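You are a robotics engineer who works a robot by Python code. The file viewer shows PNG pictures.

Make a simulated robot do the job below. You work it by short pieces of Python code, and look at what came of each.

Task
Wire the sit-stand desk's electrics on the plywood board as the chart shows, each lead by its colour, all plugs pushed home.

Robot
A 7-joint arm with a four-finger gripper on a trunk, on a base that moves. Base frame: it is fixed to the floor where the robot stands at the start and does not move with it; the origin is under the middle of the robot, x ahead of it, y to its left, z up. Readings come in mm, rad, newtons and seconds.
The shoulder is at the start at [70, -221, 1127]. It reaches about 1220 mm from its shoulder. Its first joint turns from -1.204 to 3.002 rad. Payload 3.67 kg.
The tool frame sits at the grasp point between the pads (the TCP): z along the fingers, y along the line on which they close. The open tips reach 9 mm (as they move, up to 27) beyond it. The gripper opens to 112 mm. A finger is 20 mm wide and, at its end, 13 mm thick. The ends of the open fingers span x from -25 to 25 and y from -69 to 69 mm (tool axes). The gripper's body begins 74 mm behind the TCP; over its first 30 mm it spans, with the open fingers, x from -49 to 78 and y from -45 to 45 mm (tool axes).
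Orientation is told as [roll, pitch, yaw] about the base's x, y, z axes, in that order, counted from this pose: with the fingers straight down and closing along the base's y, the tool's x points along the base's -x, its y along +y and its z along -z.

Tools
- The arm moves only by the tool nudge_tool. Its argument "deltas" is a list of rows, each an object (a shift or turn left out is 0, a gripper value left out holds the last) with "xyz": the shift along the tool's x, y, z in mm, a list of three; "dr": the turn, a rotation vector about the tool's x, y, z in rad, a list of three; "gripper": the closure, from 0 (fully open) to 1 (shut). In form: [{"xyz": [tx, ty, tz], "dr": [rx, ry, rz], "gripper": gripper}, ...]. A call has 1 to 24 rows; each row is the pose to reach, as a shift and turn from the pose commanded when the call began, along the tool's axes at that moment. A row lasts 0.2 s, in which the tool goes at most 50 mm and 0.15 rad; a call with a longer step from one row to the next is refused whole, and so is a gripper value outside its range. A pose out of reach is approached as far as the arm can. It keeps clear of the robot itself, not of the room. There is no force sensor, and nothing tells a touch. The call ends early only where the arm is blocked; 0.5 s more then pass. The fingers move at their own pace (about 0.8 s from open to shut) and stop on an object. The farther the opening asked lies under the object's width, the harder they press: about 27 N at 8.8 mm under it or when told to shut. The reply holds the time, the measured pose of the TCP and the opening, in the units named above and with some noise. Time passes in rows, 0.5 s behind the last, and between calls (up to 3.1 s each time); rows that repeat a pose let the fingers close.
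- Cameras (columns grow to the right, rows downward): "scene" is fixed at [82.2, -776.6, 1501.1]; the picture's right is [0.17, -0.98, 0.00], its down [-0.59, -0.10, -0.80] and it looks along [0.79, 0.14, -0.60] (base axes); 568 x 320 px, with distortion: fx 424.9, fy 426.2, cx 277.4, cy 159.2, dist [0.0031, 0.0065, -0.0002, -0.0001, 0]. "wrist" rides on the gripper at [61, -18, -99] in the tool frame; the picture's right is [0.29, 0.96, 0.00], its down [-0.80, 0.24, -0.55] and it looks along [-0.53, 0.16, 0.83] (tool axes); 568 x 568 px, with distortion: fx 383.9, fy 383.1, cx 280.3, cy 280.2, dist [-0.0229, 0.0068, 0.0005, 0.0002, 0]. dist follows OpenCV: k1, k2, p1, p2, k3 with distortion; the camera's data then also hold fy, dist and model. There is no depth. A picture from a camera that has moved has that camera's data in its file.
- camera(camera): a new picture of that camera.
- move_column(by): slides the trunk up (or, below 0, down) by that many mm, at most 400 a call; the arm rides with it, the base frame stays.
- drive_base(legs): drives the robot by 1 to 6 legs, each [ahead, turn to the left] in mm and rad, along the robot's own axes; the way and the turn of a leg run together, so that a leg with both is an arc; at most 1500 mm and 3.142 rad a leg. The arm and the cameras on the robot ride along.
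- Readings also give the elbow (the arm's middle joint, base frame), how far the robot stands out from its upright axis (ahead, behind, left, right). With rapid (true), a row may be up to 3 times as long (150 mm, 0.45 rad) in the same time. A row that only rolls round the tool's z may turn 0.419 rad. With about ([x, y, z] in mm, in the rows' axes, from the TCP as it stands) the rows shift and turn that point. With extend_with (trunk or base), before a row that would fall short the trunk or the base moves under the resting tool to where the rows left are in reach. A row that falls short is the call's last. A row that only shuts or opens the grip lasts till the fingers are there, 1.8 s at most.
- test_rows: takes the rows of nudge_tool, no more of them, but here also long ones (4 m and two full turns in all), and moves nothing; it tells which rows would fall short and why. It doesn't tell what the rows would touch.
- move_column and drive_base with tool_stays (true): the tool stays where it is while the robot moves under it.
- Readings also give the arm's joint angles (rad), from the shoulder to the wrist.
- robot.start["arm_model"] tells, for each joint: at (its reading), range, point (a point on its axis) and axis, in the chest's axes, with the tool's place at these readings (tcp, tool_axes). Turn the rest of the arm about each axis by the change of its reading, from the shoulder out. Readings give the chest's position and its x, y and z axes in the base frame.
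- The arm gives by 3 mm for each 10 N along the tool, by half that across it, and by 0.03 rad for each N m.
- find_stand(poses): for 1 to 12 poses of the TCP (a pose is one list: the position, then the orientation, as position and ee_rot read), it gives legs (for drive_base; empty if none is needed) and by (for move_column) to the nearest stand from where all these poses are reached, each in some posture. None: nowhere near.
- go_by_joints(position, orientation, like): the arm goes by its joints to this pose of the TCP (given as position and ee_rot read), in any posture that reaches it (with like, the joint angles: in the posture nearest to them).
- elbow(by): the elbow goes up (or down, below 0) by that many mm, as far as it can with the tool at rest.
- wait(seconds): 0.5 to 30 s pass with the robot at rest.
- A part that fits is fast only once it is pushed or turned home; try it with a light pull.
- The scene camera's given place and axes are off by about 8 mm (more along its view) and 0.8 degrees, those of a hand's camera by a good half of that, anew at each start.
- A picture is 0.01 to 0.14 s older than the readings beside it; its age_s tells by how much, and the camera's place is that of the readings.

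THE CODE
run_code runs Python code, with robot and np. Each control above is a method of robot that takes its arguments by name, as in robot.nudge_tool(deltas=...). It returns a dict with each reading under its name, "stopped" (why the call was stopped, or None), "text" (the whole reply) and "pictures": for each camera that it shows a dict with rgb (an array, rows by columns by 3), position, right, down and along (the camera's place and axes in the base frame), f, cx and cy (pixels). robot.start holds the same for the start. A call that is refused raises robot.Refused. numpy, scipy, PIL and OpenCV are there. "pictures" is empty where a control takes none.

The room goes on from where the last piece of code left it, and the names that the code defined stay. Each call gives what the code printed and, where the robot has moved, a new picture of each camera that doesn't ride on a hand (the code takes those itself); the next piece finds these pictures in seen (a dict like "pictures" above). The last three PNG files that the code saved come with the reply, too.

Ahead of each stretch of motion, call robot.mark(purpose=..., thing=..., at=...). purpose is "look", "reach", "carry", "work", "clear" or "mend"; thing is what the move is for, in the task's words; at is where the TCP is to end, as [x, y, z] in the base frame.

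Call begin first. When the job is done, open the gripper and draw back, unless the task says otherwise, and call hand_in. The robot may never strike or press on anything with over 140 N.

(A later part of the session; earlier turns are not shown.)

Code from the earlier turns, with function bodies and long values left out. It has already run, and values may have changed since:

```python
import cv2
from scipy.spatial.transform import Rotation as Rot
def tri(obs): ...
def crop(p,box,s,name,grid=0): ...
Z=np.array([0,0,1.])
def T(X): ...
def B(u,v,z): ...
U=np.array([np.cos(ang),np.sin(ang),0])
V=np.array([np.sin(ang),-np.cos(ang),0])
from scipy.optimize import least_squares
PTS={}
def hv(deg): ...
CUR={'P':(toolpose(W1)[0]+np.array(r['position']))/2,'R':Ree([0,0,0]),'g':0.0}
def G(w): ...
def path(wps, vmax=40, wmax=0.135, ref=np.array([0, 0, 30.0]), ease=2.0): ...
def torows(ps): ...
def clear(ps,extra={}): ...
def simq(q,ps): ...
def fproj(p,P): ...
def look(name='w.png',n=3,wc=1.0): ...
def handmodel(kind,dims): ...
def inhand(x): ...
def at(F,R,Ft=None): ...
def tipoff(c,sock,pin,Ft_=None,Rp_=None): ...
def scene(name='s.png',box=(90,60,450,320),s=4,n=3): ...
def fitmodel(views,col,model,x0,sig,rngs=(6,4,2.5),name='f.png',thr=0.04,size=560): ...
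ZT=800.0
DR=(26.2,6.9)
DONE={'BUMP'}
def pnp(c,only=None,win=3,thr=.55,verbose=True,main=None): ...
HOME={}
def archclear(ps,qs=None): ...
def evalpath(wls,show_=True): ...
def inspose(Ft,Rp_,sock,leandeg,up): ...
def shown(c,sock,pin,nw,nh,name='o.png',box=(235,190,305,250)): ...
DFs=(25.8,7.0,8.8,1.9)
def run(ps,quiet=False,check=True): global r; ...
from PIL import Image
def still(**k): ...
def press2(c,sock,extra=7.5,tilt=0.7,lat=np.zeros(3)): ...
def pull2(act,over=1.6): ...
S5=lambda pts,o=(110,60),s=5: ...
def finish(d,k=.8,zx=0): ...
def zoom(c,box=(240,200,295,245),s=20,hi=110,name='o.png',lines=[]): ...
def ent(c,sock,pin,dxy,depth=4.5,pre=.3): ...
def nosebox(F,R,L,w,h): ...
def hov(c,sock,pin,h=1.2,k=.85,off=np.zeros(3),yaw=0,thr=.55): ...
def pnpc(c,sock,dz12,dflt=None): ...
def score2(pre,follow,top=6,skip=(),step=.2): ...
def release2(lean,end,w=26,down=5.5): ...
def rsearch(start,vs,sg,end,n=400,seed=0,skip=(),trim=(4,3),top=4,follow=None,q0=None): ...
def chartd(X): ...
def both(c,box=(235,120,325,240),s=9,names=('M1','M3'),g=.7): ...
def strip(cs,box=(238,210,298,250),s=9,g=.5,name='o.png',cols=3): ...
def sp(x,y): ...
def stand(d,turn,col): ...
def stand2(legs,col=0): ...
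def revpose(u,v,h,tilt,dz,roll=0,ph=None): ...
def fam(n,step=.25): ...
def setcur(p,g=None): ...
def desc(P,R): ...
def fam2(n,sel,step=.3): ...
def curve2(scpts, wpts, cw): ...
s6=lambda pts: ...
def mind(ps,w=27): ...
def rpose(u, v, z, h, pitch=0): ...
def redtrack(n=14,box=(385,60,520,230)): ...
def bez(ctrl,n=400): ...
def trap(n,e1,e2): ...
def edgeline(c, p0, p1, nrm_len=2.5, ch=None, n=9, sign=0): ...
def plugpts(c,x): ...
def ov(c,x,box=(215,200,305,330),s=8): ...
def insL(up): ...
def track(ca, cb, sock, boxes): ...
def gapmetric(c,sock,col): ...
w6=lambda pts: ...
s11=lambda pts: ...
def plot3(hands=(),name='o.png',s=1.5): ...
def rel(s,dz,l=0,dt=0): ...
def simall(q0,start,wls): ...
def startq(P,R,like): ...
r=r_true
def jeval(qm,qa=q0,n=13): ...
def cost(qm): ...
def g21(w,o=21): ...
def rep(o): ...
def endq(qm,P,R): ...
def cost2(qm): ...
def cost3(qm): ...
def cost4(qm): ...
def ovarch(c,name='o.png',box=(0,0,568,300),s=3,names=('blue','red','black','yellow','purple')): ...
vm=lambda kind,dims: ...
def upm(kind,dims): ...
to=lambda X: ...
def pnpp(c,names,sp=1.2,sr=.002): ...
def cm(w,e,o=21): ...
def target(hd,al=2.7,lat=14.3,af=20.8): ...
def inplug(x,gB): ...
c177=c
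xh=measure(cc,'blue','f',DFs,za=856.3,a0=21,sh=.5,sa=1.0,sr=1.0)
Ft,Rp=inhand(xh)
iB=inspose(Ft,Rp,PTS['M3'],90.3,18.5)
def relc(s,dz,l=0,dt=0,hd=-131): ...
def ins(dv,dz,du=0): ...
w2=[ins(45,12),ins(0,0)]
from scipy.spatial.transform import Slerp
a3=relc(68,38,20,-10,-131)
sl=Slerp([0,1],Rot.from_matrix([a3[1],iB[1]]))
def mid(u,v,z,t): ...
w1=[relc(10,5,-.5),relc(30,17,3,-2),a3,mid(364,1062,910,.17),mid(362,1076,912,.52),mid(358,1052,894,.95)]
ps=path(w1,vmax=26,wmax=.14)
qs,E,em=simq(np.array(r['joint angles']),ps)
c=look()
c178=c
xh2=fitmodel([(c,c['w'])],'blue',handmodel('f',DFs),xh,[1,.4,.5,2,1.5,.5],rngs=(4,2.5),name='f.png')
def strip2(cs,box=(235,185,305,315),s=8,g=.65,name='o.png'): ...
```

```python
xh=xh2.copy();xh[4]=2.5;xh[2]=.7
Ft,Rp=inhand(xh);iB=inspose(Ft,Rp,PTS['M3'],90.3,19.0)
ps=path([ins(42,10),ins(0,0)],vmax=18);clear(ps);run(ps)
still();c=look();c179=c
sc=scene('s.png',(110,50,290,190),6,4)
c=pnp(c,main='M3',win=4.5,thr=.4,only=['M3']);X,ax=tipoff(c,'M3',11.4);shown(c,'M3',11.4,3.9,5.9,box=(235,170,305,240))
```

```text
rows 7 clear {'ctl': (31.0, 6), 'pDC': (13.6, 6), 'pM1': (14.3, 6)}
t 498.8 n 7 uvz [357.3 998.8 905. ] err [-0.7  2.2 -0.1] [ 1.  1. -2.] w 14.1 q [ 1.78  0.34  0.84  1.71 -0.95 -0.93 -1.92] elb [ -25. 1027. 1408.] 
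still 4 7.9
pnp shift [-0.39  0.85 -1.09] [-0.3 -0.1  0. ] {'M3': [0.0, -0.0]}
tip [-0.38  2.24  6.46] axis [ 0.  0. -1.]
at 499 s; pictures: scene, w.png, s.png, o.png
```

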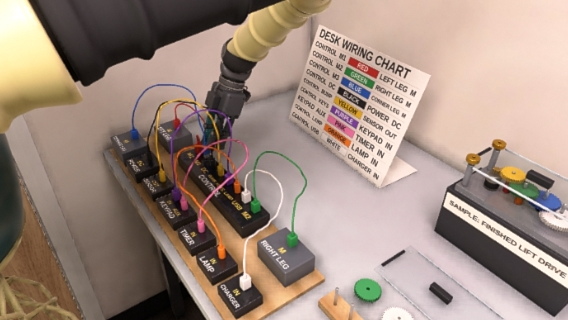

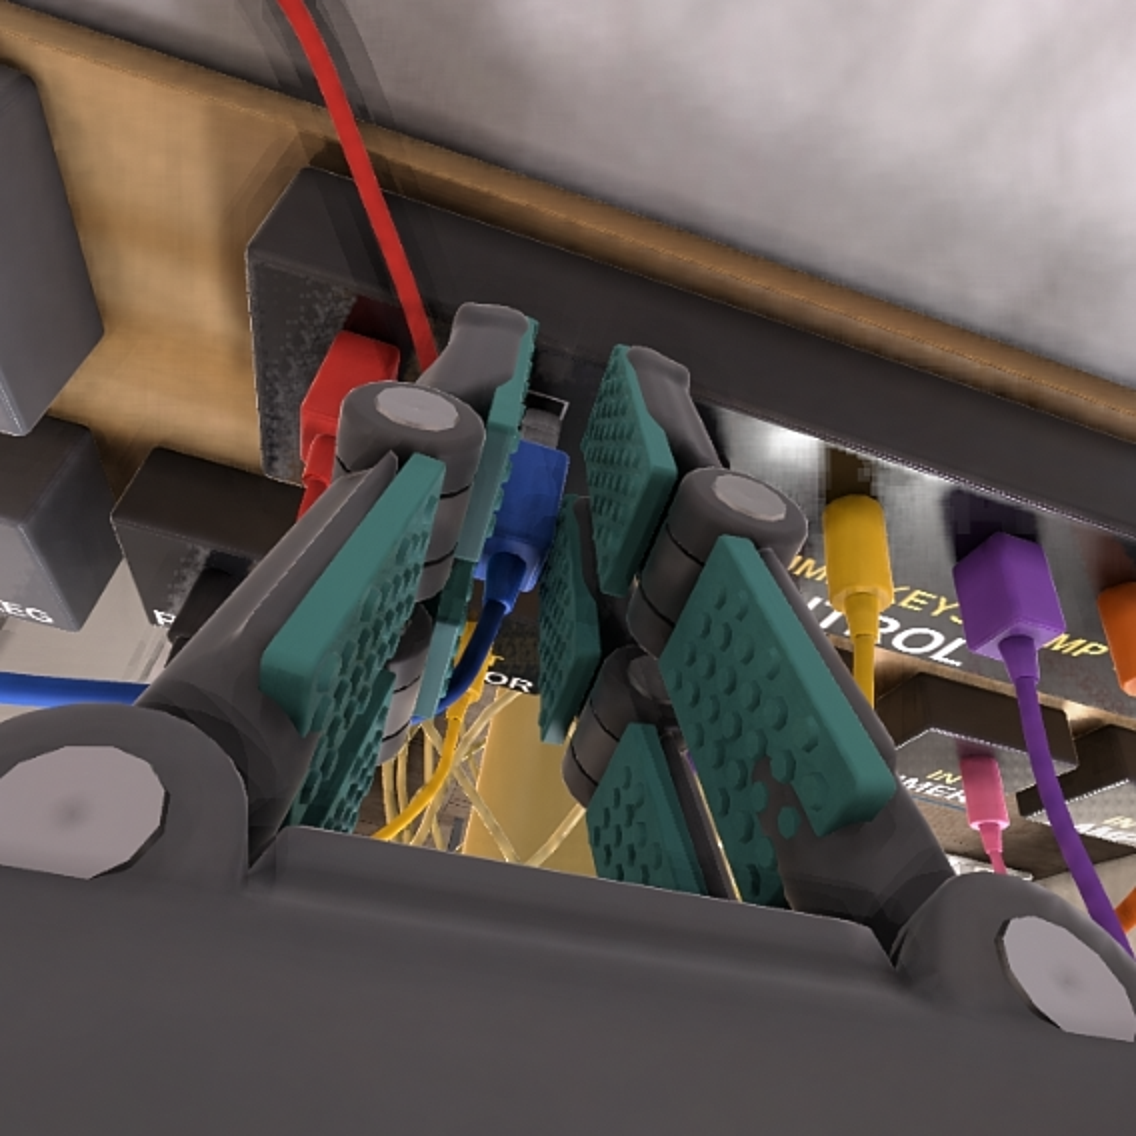

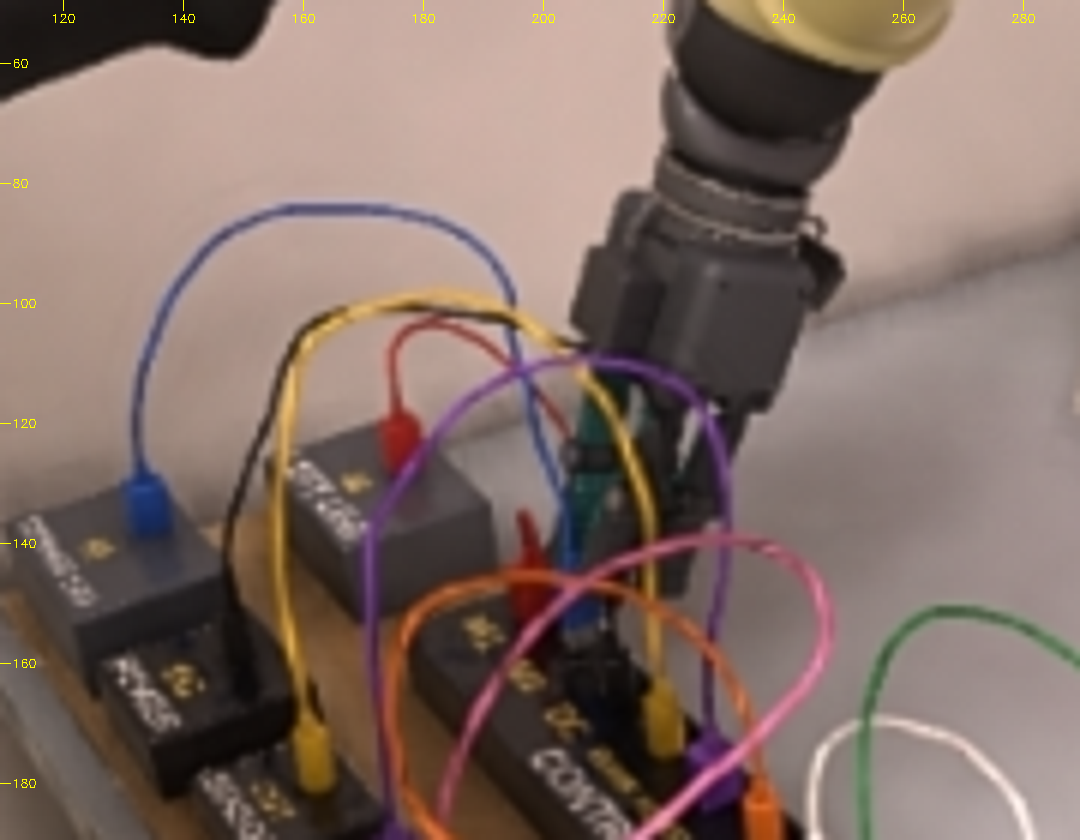

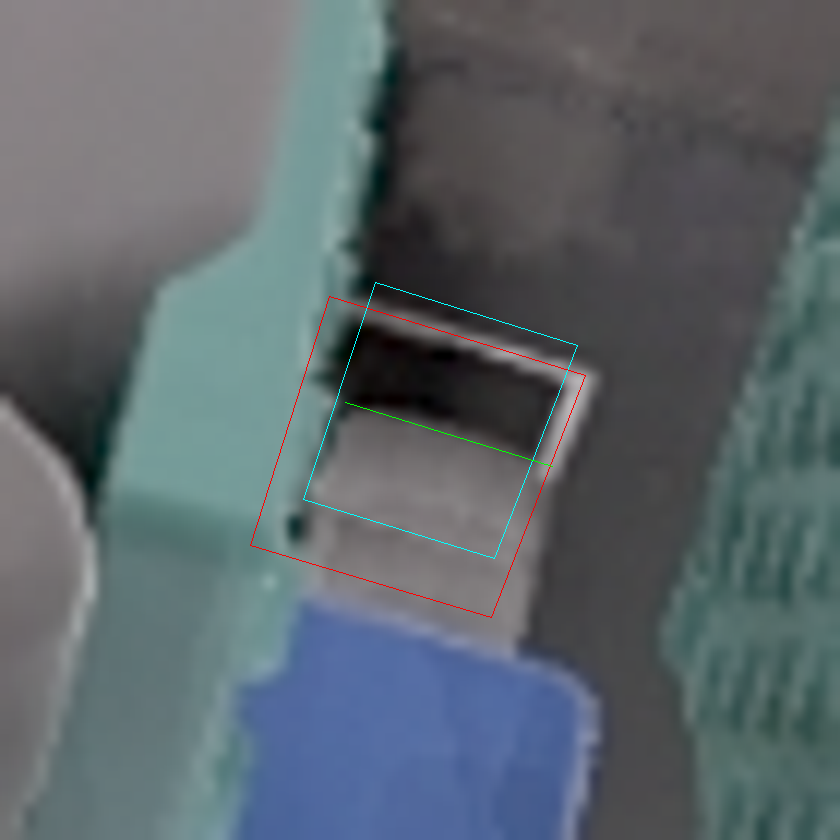

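```python
cc=pnpp(c179,['BUMP','KEYS','M1','TIMER']);tipoff(cc,'M3',11.4)
cc.pop('e0',None)
c2=pnp(cc,main='M3',win=4.5,thr=.4,only=['M3']);tipoff(c2,'M3',11.4)
xh3=fitmodel([(c179,c179['w'])],'blue',handmodel('f',DFs),xh,[1,.4,.5,2,1.5,.5],rngs=(4,2.5),name=None)
```

```text
pnpp vs readings [-0.6   0.14 -0.98] [-0.4  0.8 -1.6] vs cmd [-0.71  2.22 -0.84] {'BUMP': (72, 0.42), 'KEYS': (107, 0.31), 'M1': (65, 0.12), 'TIMER': (27, 0.11)}
tip [-0.53  2.23  6.75] axis [ 0.001  0.    -1.   ]
pnp shift [ 0.12  0.18 -0.19] [-0.1  0.  -0. ] {'M3': [-0.0, -0.0]}
tip [-0.41  2.42  6.57] axis [ 0.001  0.    -1.   ]
fit [22.46  5.43  0.88 21.97  3.31  0.03] n [66] med px 0.16
at 499 s; pictures: none, as the robot has not moved
```

```python
xh=np.array([22.6,5.37,.8,21.7,2.9,.1]);Ft,Rp=inhand(xh)
c,X=hov(c2,'M3',11.4,h=1.5,k=.9,thr=.4);c180=c
shown(c,'M3',11.4,3.9,5.9,box=(240,180,300,240))
cc=pnpp(c,['BUMP','KEYS','M1','TIMER']);tipoff(cc,'M3',11.4)
print(T(np.array(r['position'])-CUR['P']))
```

```text
tip [-0.59  2.43  6.62] axis [-0.006  0.001 -1.   ]
t 499.6 n 2 uvz [358.6 995.7 899.6] err [ 0.1  1.3 -0.4] [ 5. -0. -2.] w 14.1 q [ 1.76  0.34  0.84  1.7  -0.96 -0.93 -1.91] elb [ -29. 1026. 1401.] 
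still 0 1.6
pnp shift [-0.43  0.8  -0.91] [-0.3 -0.1  0. ] {'M3': [0.0, -0.0]}
tip [ 0.24 -0.71  1.22] axis [-0.008 -0.002 -1.   ]
pnpp vs readings [-0.88  0.38 -0.64] [-0.3  1.4 -1.6] vs cmd [-0.46  1.58 -1.15] {'BUMP': (74, 0.52), 'KEYS': (116, 0.44), 'M1': (64, 0.14), 'TIMER': (21, 0.18)}
tip [ 0.05 -0.73  1.46] axis [-0.006 -0.002 -1.   ]
[ 0.091  1.301 -0.363]
at 500 s; pictures: scene, o.png
```

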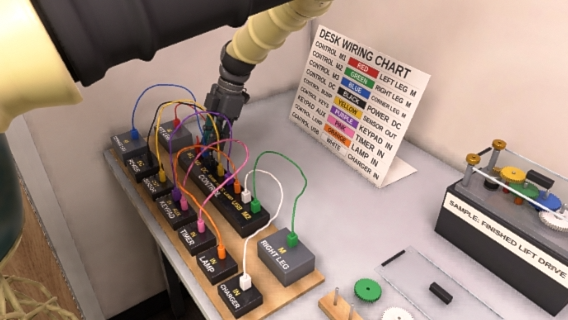

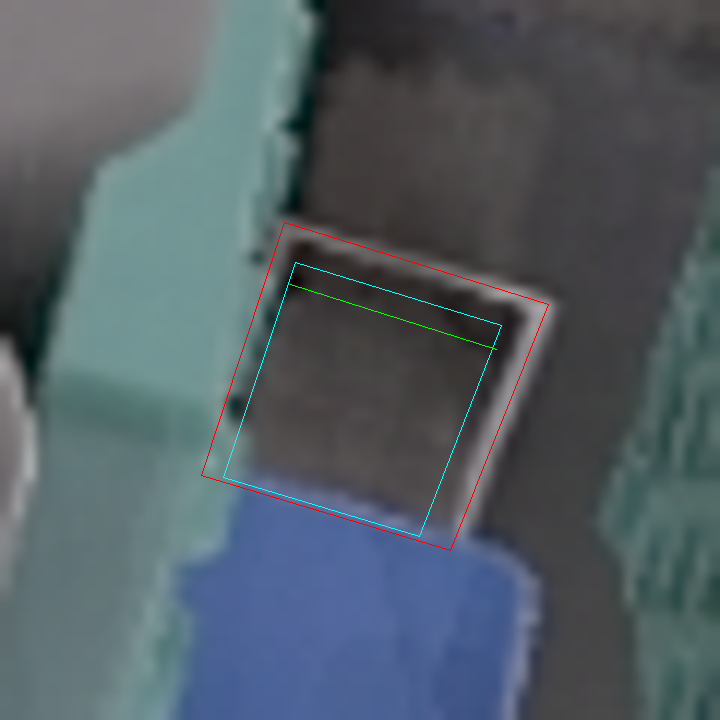

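```python
robot.mark(purpose='mend',thing='blue plug pushed home in CONTROL M3',at=[float(x) for x in CUR['P']-12.8*Z])
c,X=ent(c180,'M3',11.4,-.1*U+1.1*V,depth=5);c181=c
shown(c,'M3',11.4,3.9,5.9,box=(240,180,300,240))
cc=pnpp(c,['BUMP','KEYS','M1','TIMER']);tipoff(cc,'M3',11.4)
xh3=fitmodel([(c,c['w'])],'blue',handmodel('f',DFs),xh,[1,.4,.5,2,1.5,.5],rngs=(4,2.5),name=None)
strip2([c180,c181],name='o2.png')
```

```text
tip [ 0.24 -0.71  1.22] axis [-0.008 -0.002 -1.   ]
t 500.6 n 4 uvz [358.7 996.2 894.2] err [0.3 0.7 0.5] [ 6.  1. -2.] w 14.1 q [ 1.76  0.34  0.84  1.7  -0.96 -0.93 -1.92] elb [ -28. 1027. 1397.] 
still 1 4.1
no sockets
tip [ 0.82 -0.95 -2.55] axis [-0.007 -0.005 -1.   ]
TIMER few 14
pnpp vs readings [-1.    0.94 -0.12] [-0.5  0.7 -1.6] vs cmd [-0.47  1.35  0.86] {'BUMP': (70, 0.49), 'KEYS': (119, 0.4), 'M1': (59, 0.15)}
tip [-0.1   0.02 -2.68] axis [-0.006 -0.004 -1.   ]
fit [22.48  5.8   0.89 22.1   3.31 -0.14] n [66] med px 0.2
at 501 s; pictures: scene, o.png, o2.png
```

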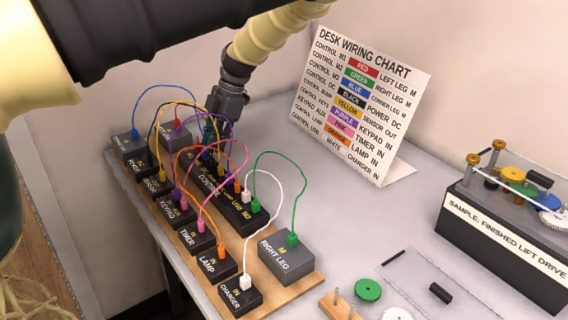

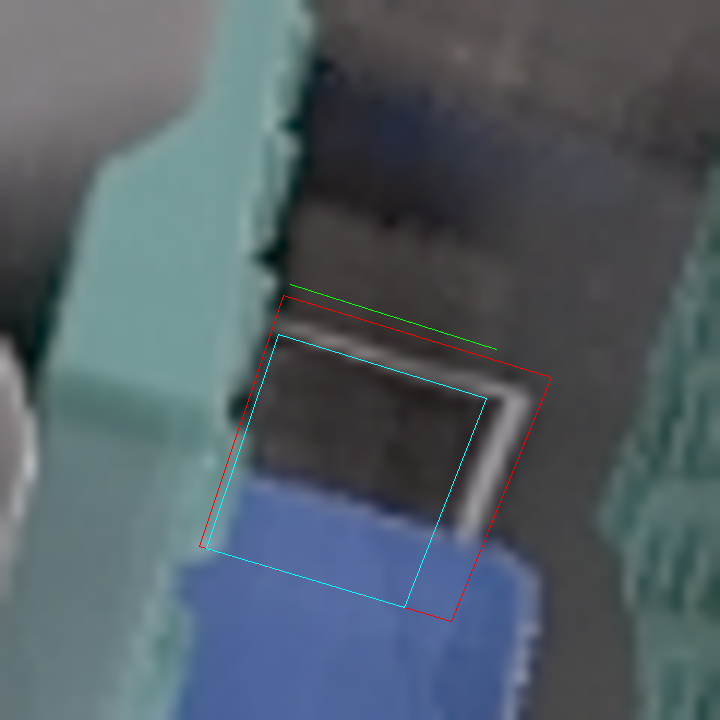

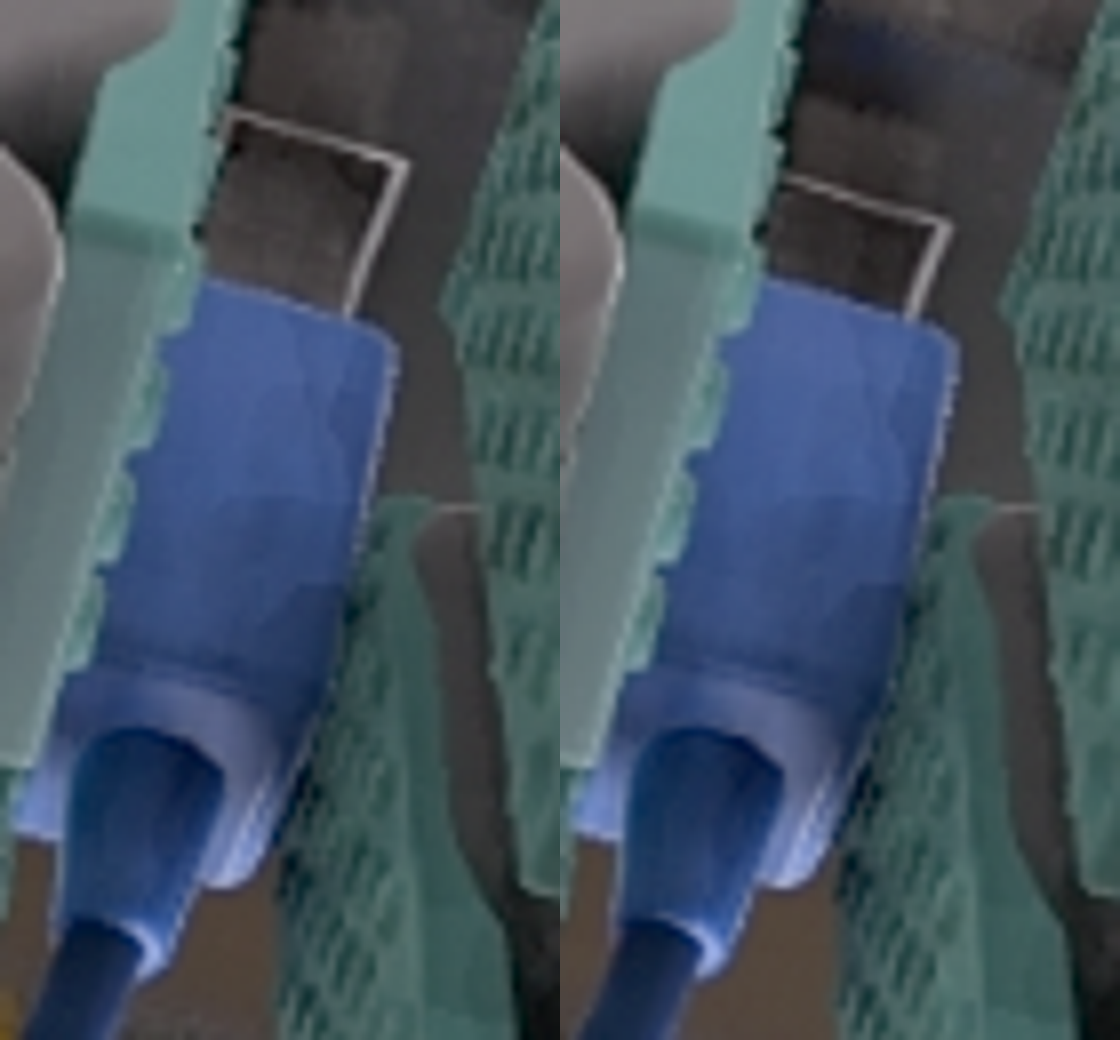

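```python
cc.pop('e0',None);c2=pnp(cc,main='M3',win=3,thr=.35,only=['M3']);tipoff(c2,'M3',11.4)
press2(c2,'M3',extra=10,tilt=1)
still();c=look(None,wc=0);c182=c
cc=pnpp(c,['BUMP','KEYS','M1']);tipoff(cc,'M3',0)
xh3=fitmodel([(c,c['w'])],'blue',handmodel('f',DFs),xh,[2,.4,.5,2,1.5,.5],rngs=(4,2.5),name=None)
F3,R3=inhand(xh3);tipoff(cc,'M3',0,F3,R3)
strip2([c181,c182],name='o2.png');print(HOME)
```

```text
no sockets
tip [-0.1   0.02 -2.68] axis [-0.006 -0.004 -1.   ]
tip [-0.03  0.07  8.72] axis [-0.006 -0.004 -1.   ]
t 501.8 n 5 uvz [359.8 995.8 886.8] err [ 1.4  0.9 10.4] [14.  0.  2.] w 14.1 q [ 1.75  0.33  0.83  1.69 -0.97 -0.91 -1.92] elb [ -22. 1026. 1393.] 
still 3 5.3
pnpp vs readings [-1.8   0.64 -1.18] [-0.6  0.9 -0.8] vs cmd [-0.52  1.39  9.51] {'BUMP': (55, 0.56), 'KEYS': (108, 0.28), 'M1': (49, 0.1)}
tip [-0.23 -0.2  -0.28] axis [-0.007  0.005 -1.   ]
fit [22.46  5.8   0.84 21.7   3.26 -0.26] n [67] med px 0.2
tip [-0.28  0.22 -0.14] axis [-0.013  0.006 -1.   ]
{'z': np.float64(885.881012526718), 'tilt': 1, 'act': np.float64(883.5494015081212), 'lat': array([0., 0., 0.])}
at 502 s; pictures: scene, o2.png
```

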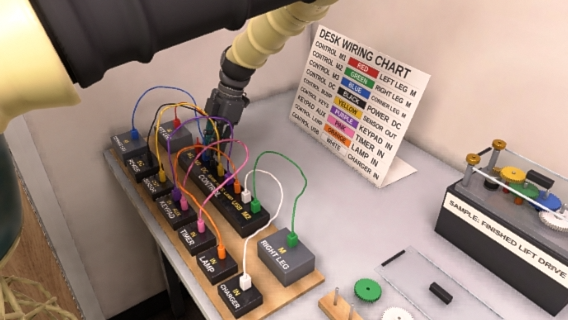

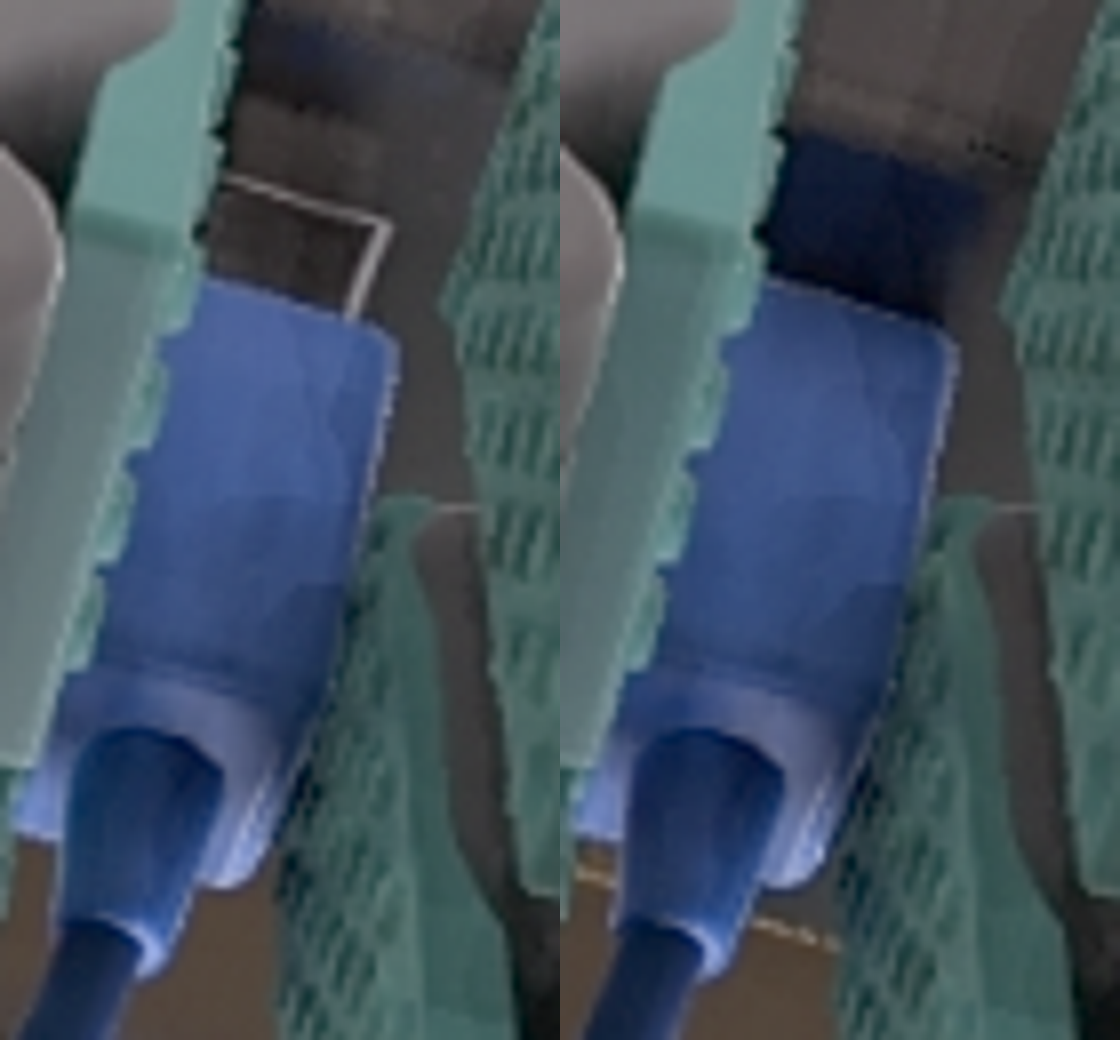

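```python
cH=cc
pull2(r['position'][2],2.6)
still();c=look(None,wc=0);c183=c
cc=pnpp(c,['BUMP','KEYS','M1']);tipoff(cc,'M3',0)
xh4=fitmodel([(c,c['w'])],'blue',handmodel('f',DFs),xh,[2,.4,.5,2,1.5,.5],rngs=(4,2.5),name=None)
F3,R3=inhand(xh4);tipoff(cc,'M3',0,F3,R3)
strip2([c182,c183],name='o2.png')
sc=scene('s.png',(110,50,290,190),6,4)
crop(c['raw'],(0,0,568,568),2,'w.png')
```

```text
t 502.3 n 2 uvz [359.8 995.8 886.8] err [ 1.4  0.3 -2.1] [-3. -2.  4.] w 14.1 q [ 1.75  0.33  0.83  1.7  -0.97 -0.91 -1.92] elb [ -22. 1028. 1397.] 
still 1 7.9
pnpp vs readings [-2.32  0.74 -0.34] [-0.3  0.9 -0.9] vs cmd [-0.46  0.77 -3.02] {'BUMP': (56, 0.58), 'KEYS': (117, 0.38), 'M1': (50, 0.16)}
tip [-0.26 -0.19 -0.23] axis [-0.008  0.004 -1.   ]
fit [22.5   5.79  0.72 21.88  2.86 -0.16] n [67] med px 0.19
tip [-0.19  0.22 -0.13] axis [-0.007  0.008 -1.   ]
at 502 s; pictures: scene, o2.png, s.png, w.png
```

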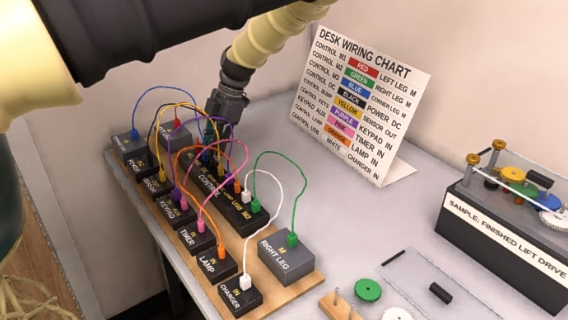

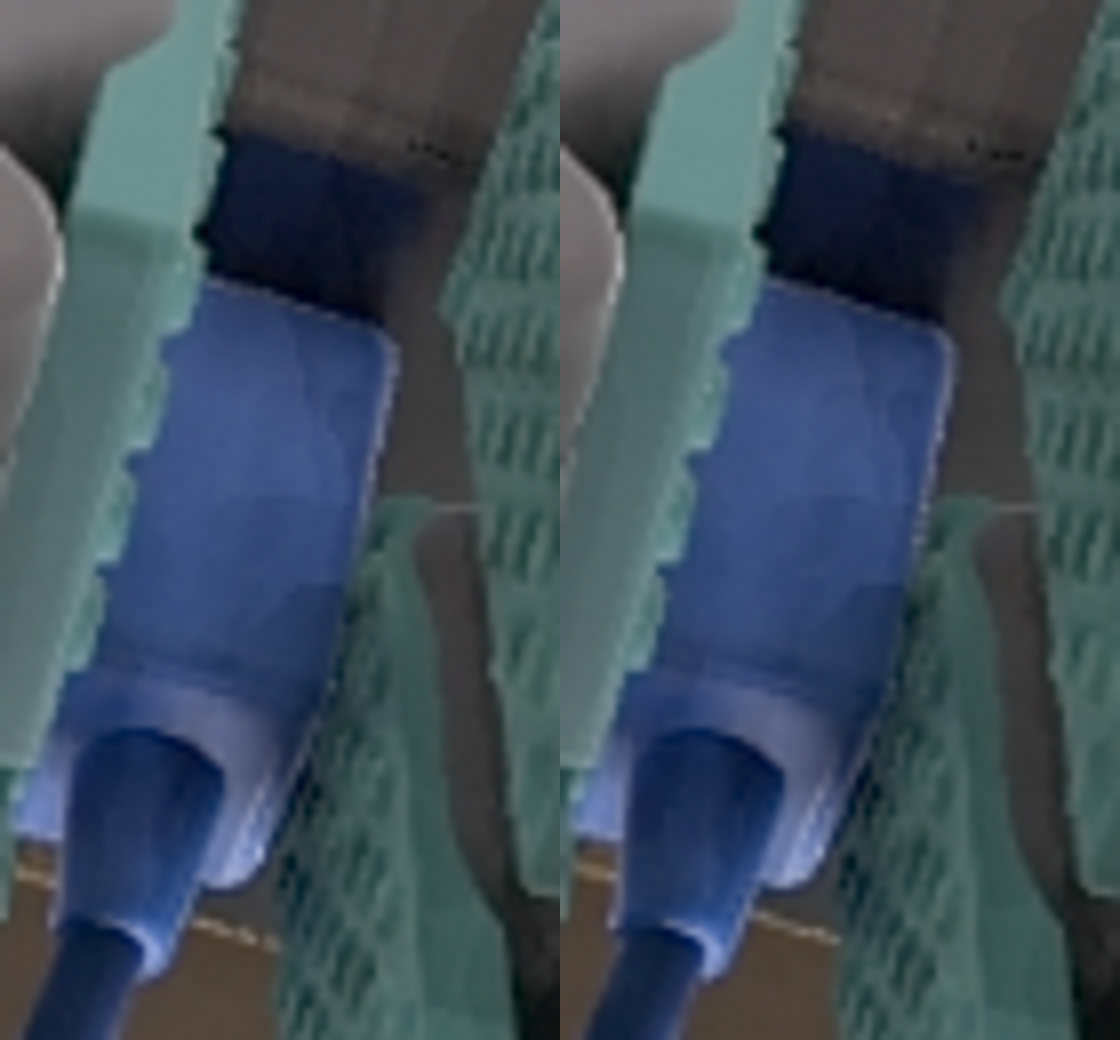

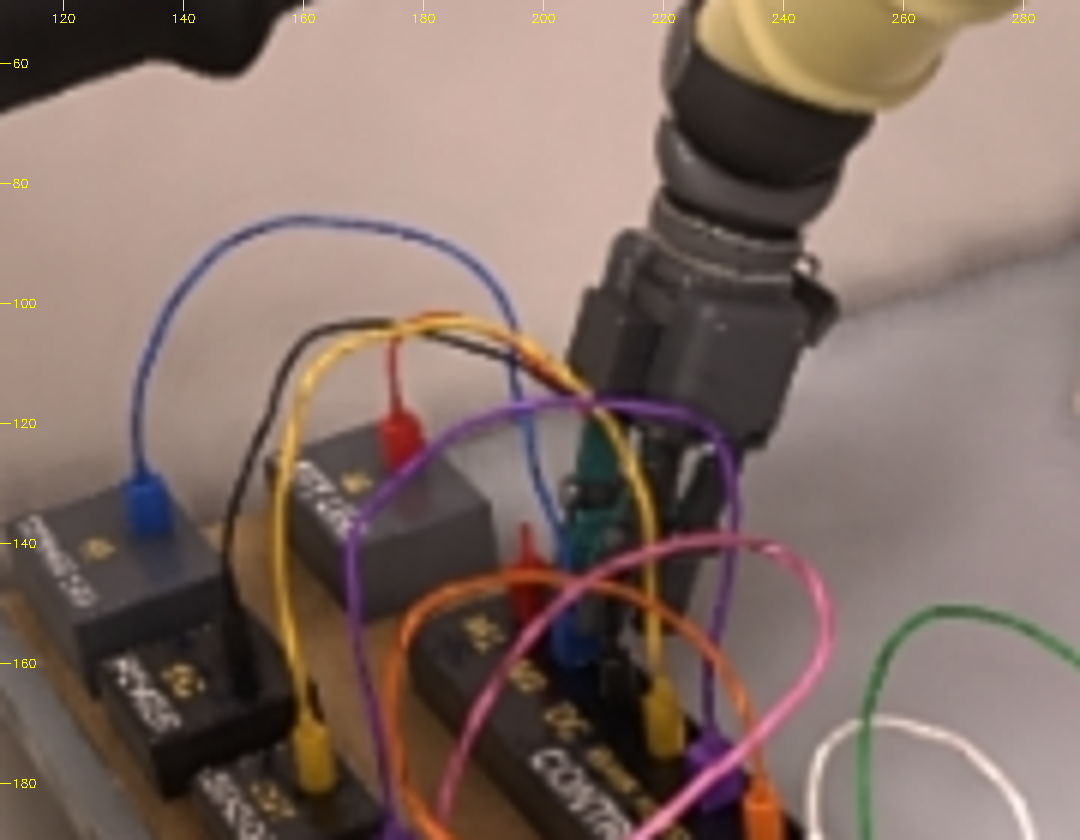

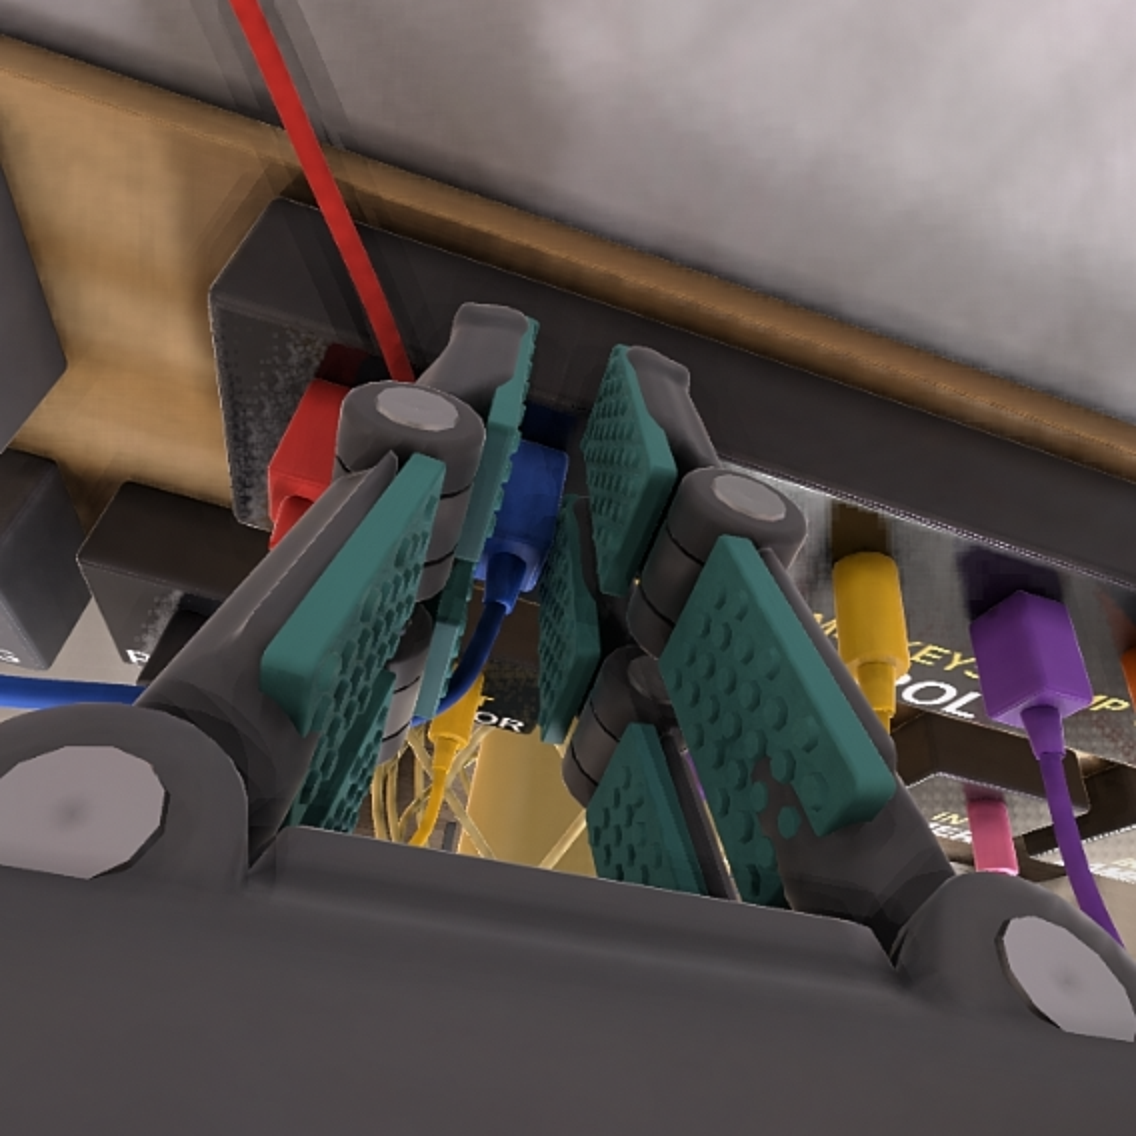

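```python
DONE.add('M3')
P0,R0=CUR['P'].copy()-4.0*Z,CUR['R'].copy()
fin1=(P0+112*V+62*Z-8*U,R0,G(40))
robot.mark(purpose='clear',thing='blue plug in CONTROL M3',at=[float(x) for x in fin1[0]])
ps=[(P0,R0,1.0),(P0+1*Z,R0,G(22))]
sv=dict(CUR);CUR['P']=P0+1*Z;CUR['g']=G(22)
ps+=path([(P0+22*V+7*Z,R0,G(22)),(P0+62*V+25*Z-4*U,R0,G(22)),fin1],vmax=22);CUR.update(sv)
clear(ps);run(ps)
still();c=look(wc=0);c184=c
sc=scene('s.png',(100,50,320,320),4,4)
```

```text
rows 10 clear {'board': (39.3, 0), 'ctl': (10.8, 0), 'pDC': (8.5, 1), 'pM1': (8.7, 1)}
t 505.6 n 10 uvz [ 349.5 1109.4  947.5] err [-0.9  1.9  0.6] [-0.  1.  4.] w 39.7 q [ 1.77  0.36  0.9   1.48 -0.87 -1.12 -2.11] elb [ -39. 1028. 1404.] 
still 1 5.3
at 506 s; pictures: scene, w.png, s.png
```

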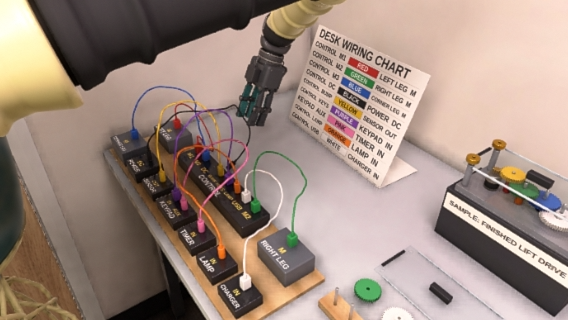

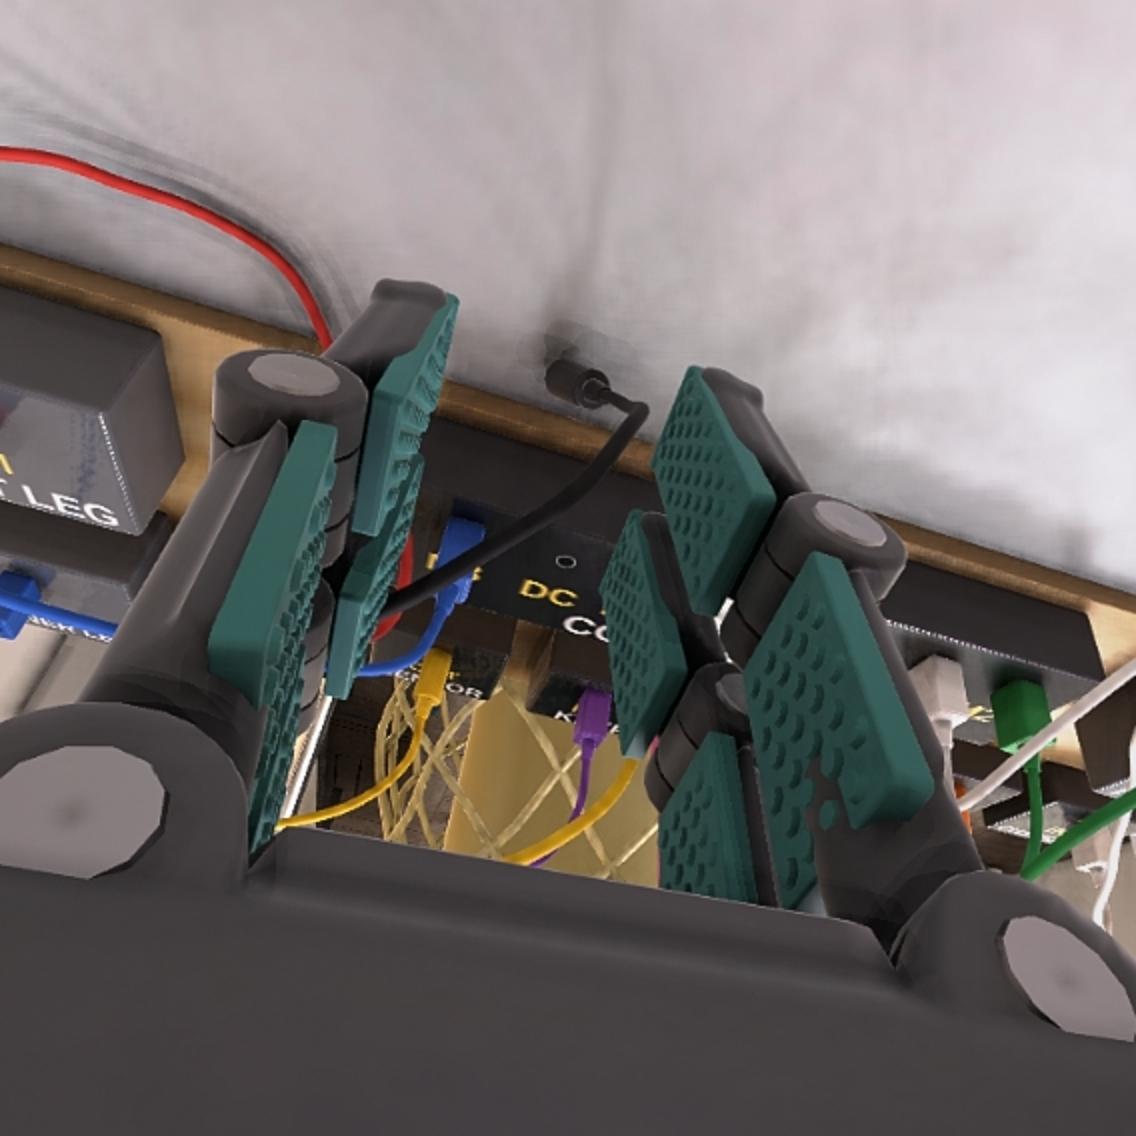

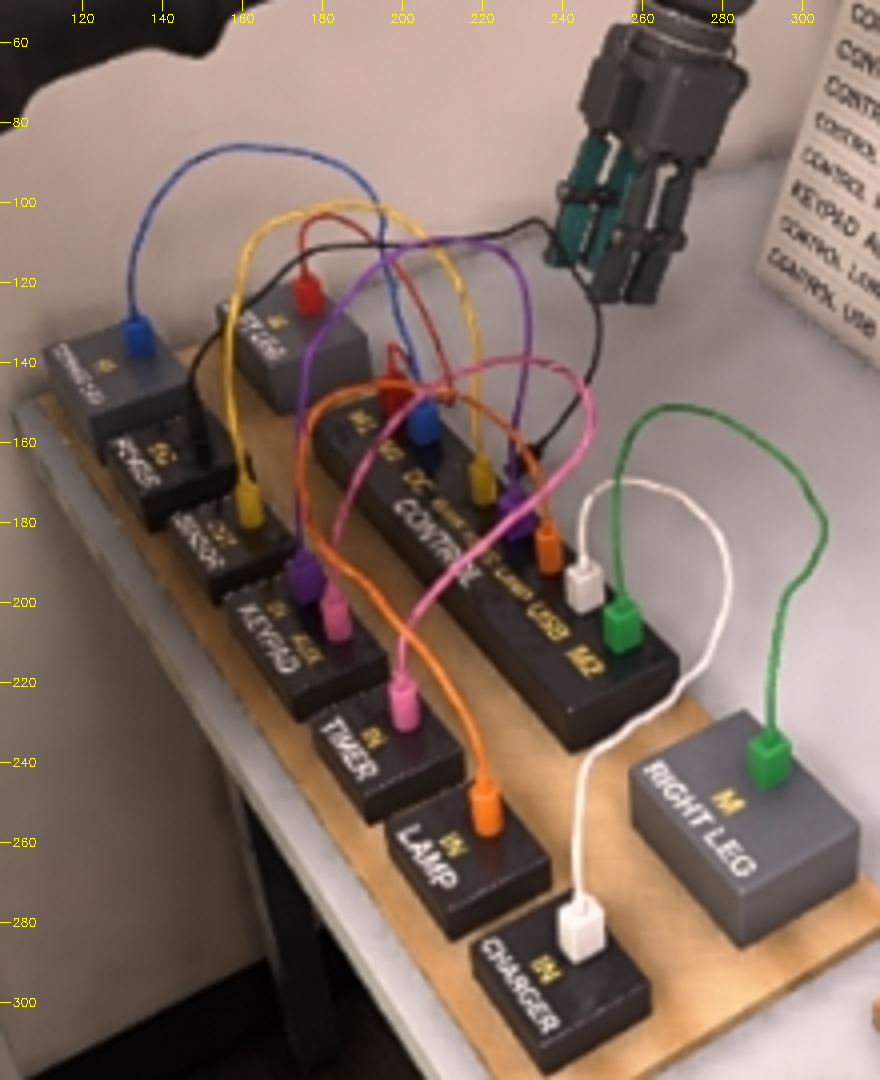

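```python
DONE.discard('DC')
sc184=scene('s.png',(130,70,290,190),8,8)
still();c=look(None,n=6,wc=0);c184=c
cc=pnpp(c,['M3','USB'] if 0 else ['M3','M2','KIN','SENSOR'])
box=(120,150,360,390);s=5
Image.fromarray((255*(c['rgb']/255.)**.55).astype('uint8')).crop(box).resize(((box[2]-box[0])*s,(box[3]-box[1])*s),Image.BICUBIC).save('o.png')
```

```text
still 0 3.9
pnpp vs readings [-1.03  0.05  0.2 ] [0.9 0.6 0.9] vs cmd [-1.22  2.19  0.47] {'M3': (54, 0.26), 'M2': (51, 0.23), 'KIN': (44, 0.34), 'SENSOR': (41, 0.21)}
at 506 s; pictures: s.png, o.png
```

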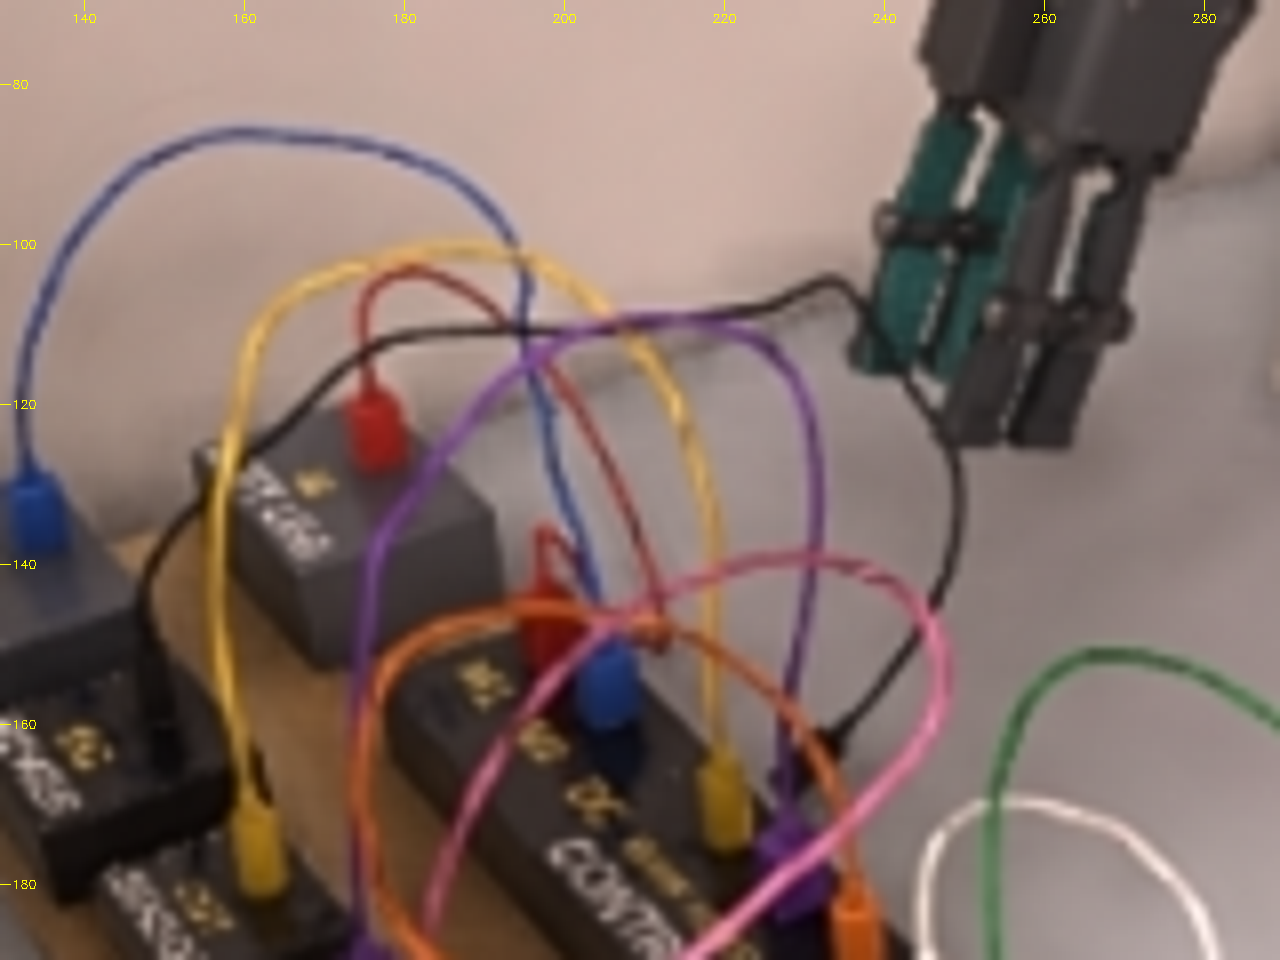

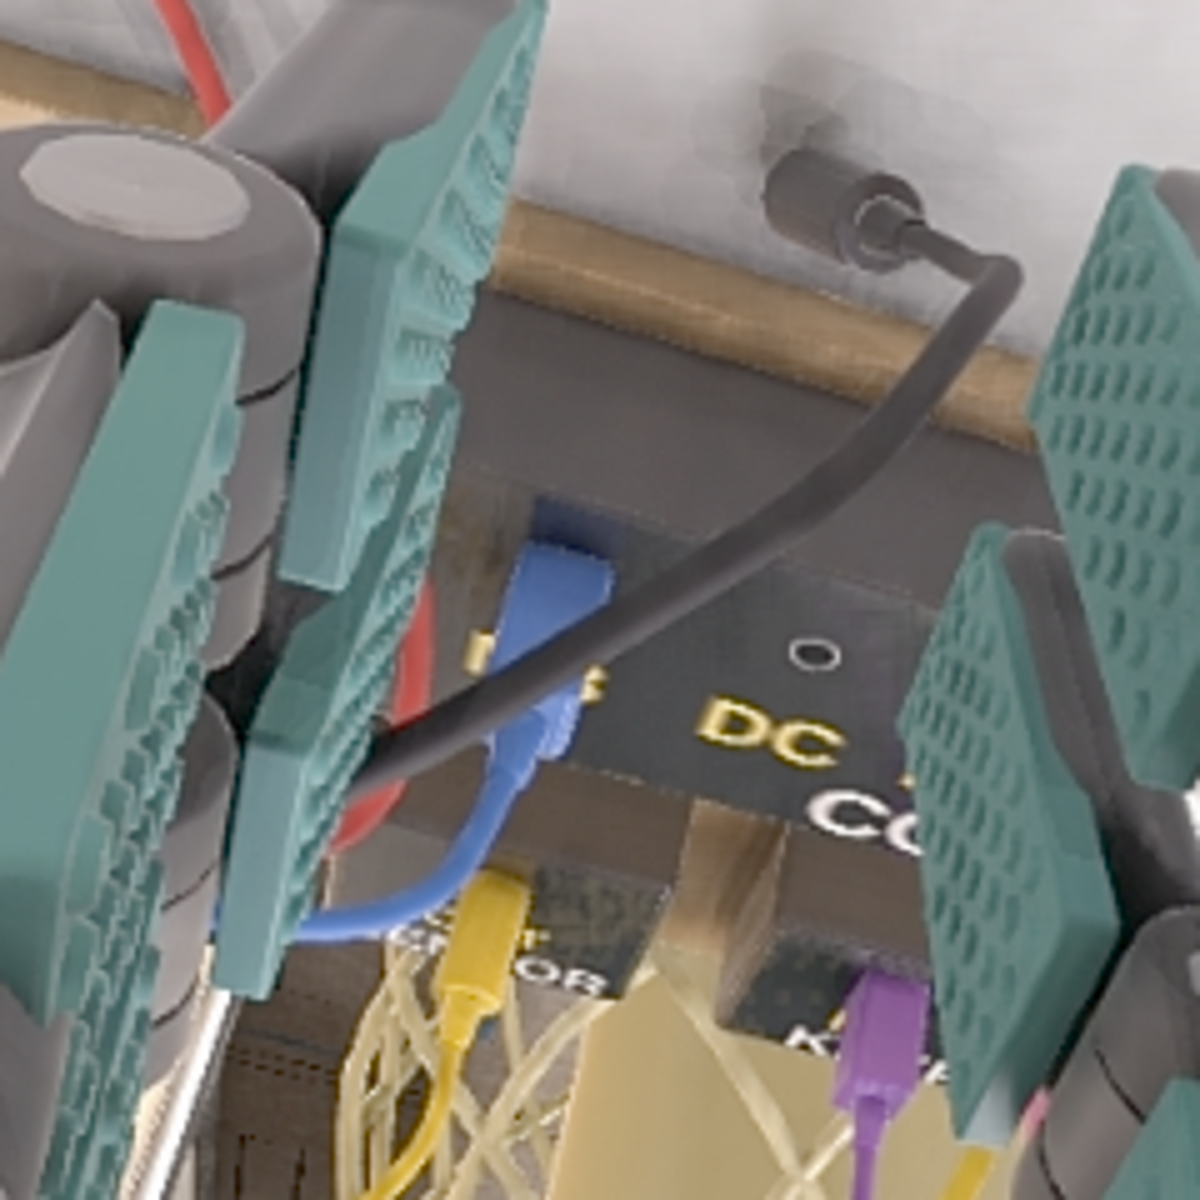

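```python
c184c=cc
def w5(x,y,box=(120,150),s=5):return np.array([box[0]+(x+.5)/s-.5,box[1]+(y+.5)/s-.5])
def s8(x,y,box=(130,70),s=8):return np.array([box[0]+(x+.5)/s-.5,box[1]+(y+.5)/s-.5])
print('rear',T(tri([(cc,w5(878,220)),(sc184,s8(818,752))])[0]) if 1 else '')
```

```text
rear [ 332.26  1030.277  820.817]
at 506 s; pictures: none, as the robot has not moved
```

```python
print(tri([(cc,w5(878,220)),(sc184,s8(818,752))])[1])
# check of the scene camera against seated plugs
for n,pt in [('M3',(607,728)),('BUMP',(723,850))]:print(n,(fproj(sc184,PTS[n])-s8(*pt)).round(1))
def roundm(x,c):
    h=hv(x[3]);d=np.cos(np.radians(x[4]))*h-np.sin(np.radians(x[4]))*Z;y=np.cross(Z,h);return B(*x[:3]),np.array([d,y,np.cross(d,y)]).T,'r',DR
def fit0():
    def f(x):
        F,R,_,_=roundm(x,None);d=R[:,0];tip=F+11.4*d
        return np.r_[fproj(cc,F-26.2*d)-w5(878,220),fproj(cc,F)-w5(808,192),fproj(cc,F-36.2*d)-w5(912,238),(fproj(sc184,F-36.2*d)-s8(838,733))*1.0,(fproj(sc184,F-26.2*d)-s8(822,752))*.5,(tip[2]-ZT-2)/1.0]
    s=least_squares(f,[335,1020,810,-60,45]);print(s.x.round(1),s.fun.round(1));return s.x
xk=fit0()
xk2=fitmodel([(cc,c['w'])],'black',roundm,xk,[3,3,1.5,8,8],rngs=(4,2.5),name='f.png')
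F,R,_,_=roundm(xk2,None);print('tip',T(F+11.4*R[:,0]),'rear',T(F-26.2*R[:,0]),'d',T(R[:,0]))
a=np.array(Image.open('s.png'))
for t in (11.4,0,-26.2,-36.2):
    q=(fproj(sc184,F+t*R[:,0])-np.array([130,70])+.5)*8-.5;cv2.drawMarker(a,tuple(int(v) for v in q.round()),(0,255,255),cv2.MARKER_CROSS,9,1)
Image.fromarray(a[600:900,650:1000]).resize((1050,900),Image.BICUBIC).save('o.png')
```

```text
[0.84, 0.84]
M3 [ 0.3 -1.8]
BUMP [ 0.8 -1.6]
[ 341.2 1020.2  808.2  -60.5   46. ] [ 0.4  0.8 -0.9  0.7  0.2 -0.4  1.9 -2.5  0.8 -1.2 -2. ]
fit [ 340.67 1019.42  806.94  -62.25   47.46] n [50] med px 0.24
tip [ 344.264 1012.595  798.538] rear [ 332.426 1035.091  826.243] d [ 0.315 -0.598 -0.737]
at 506 s; pictures: f.png, o.png
```

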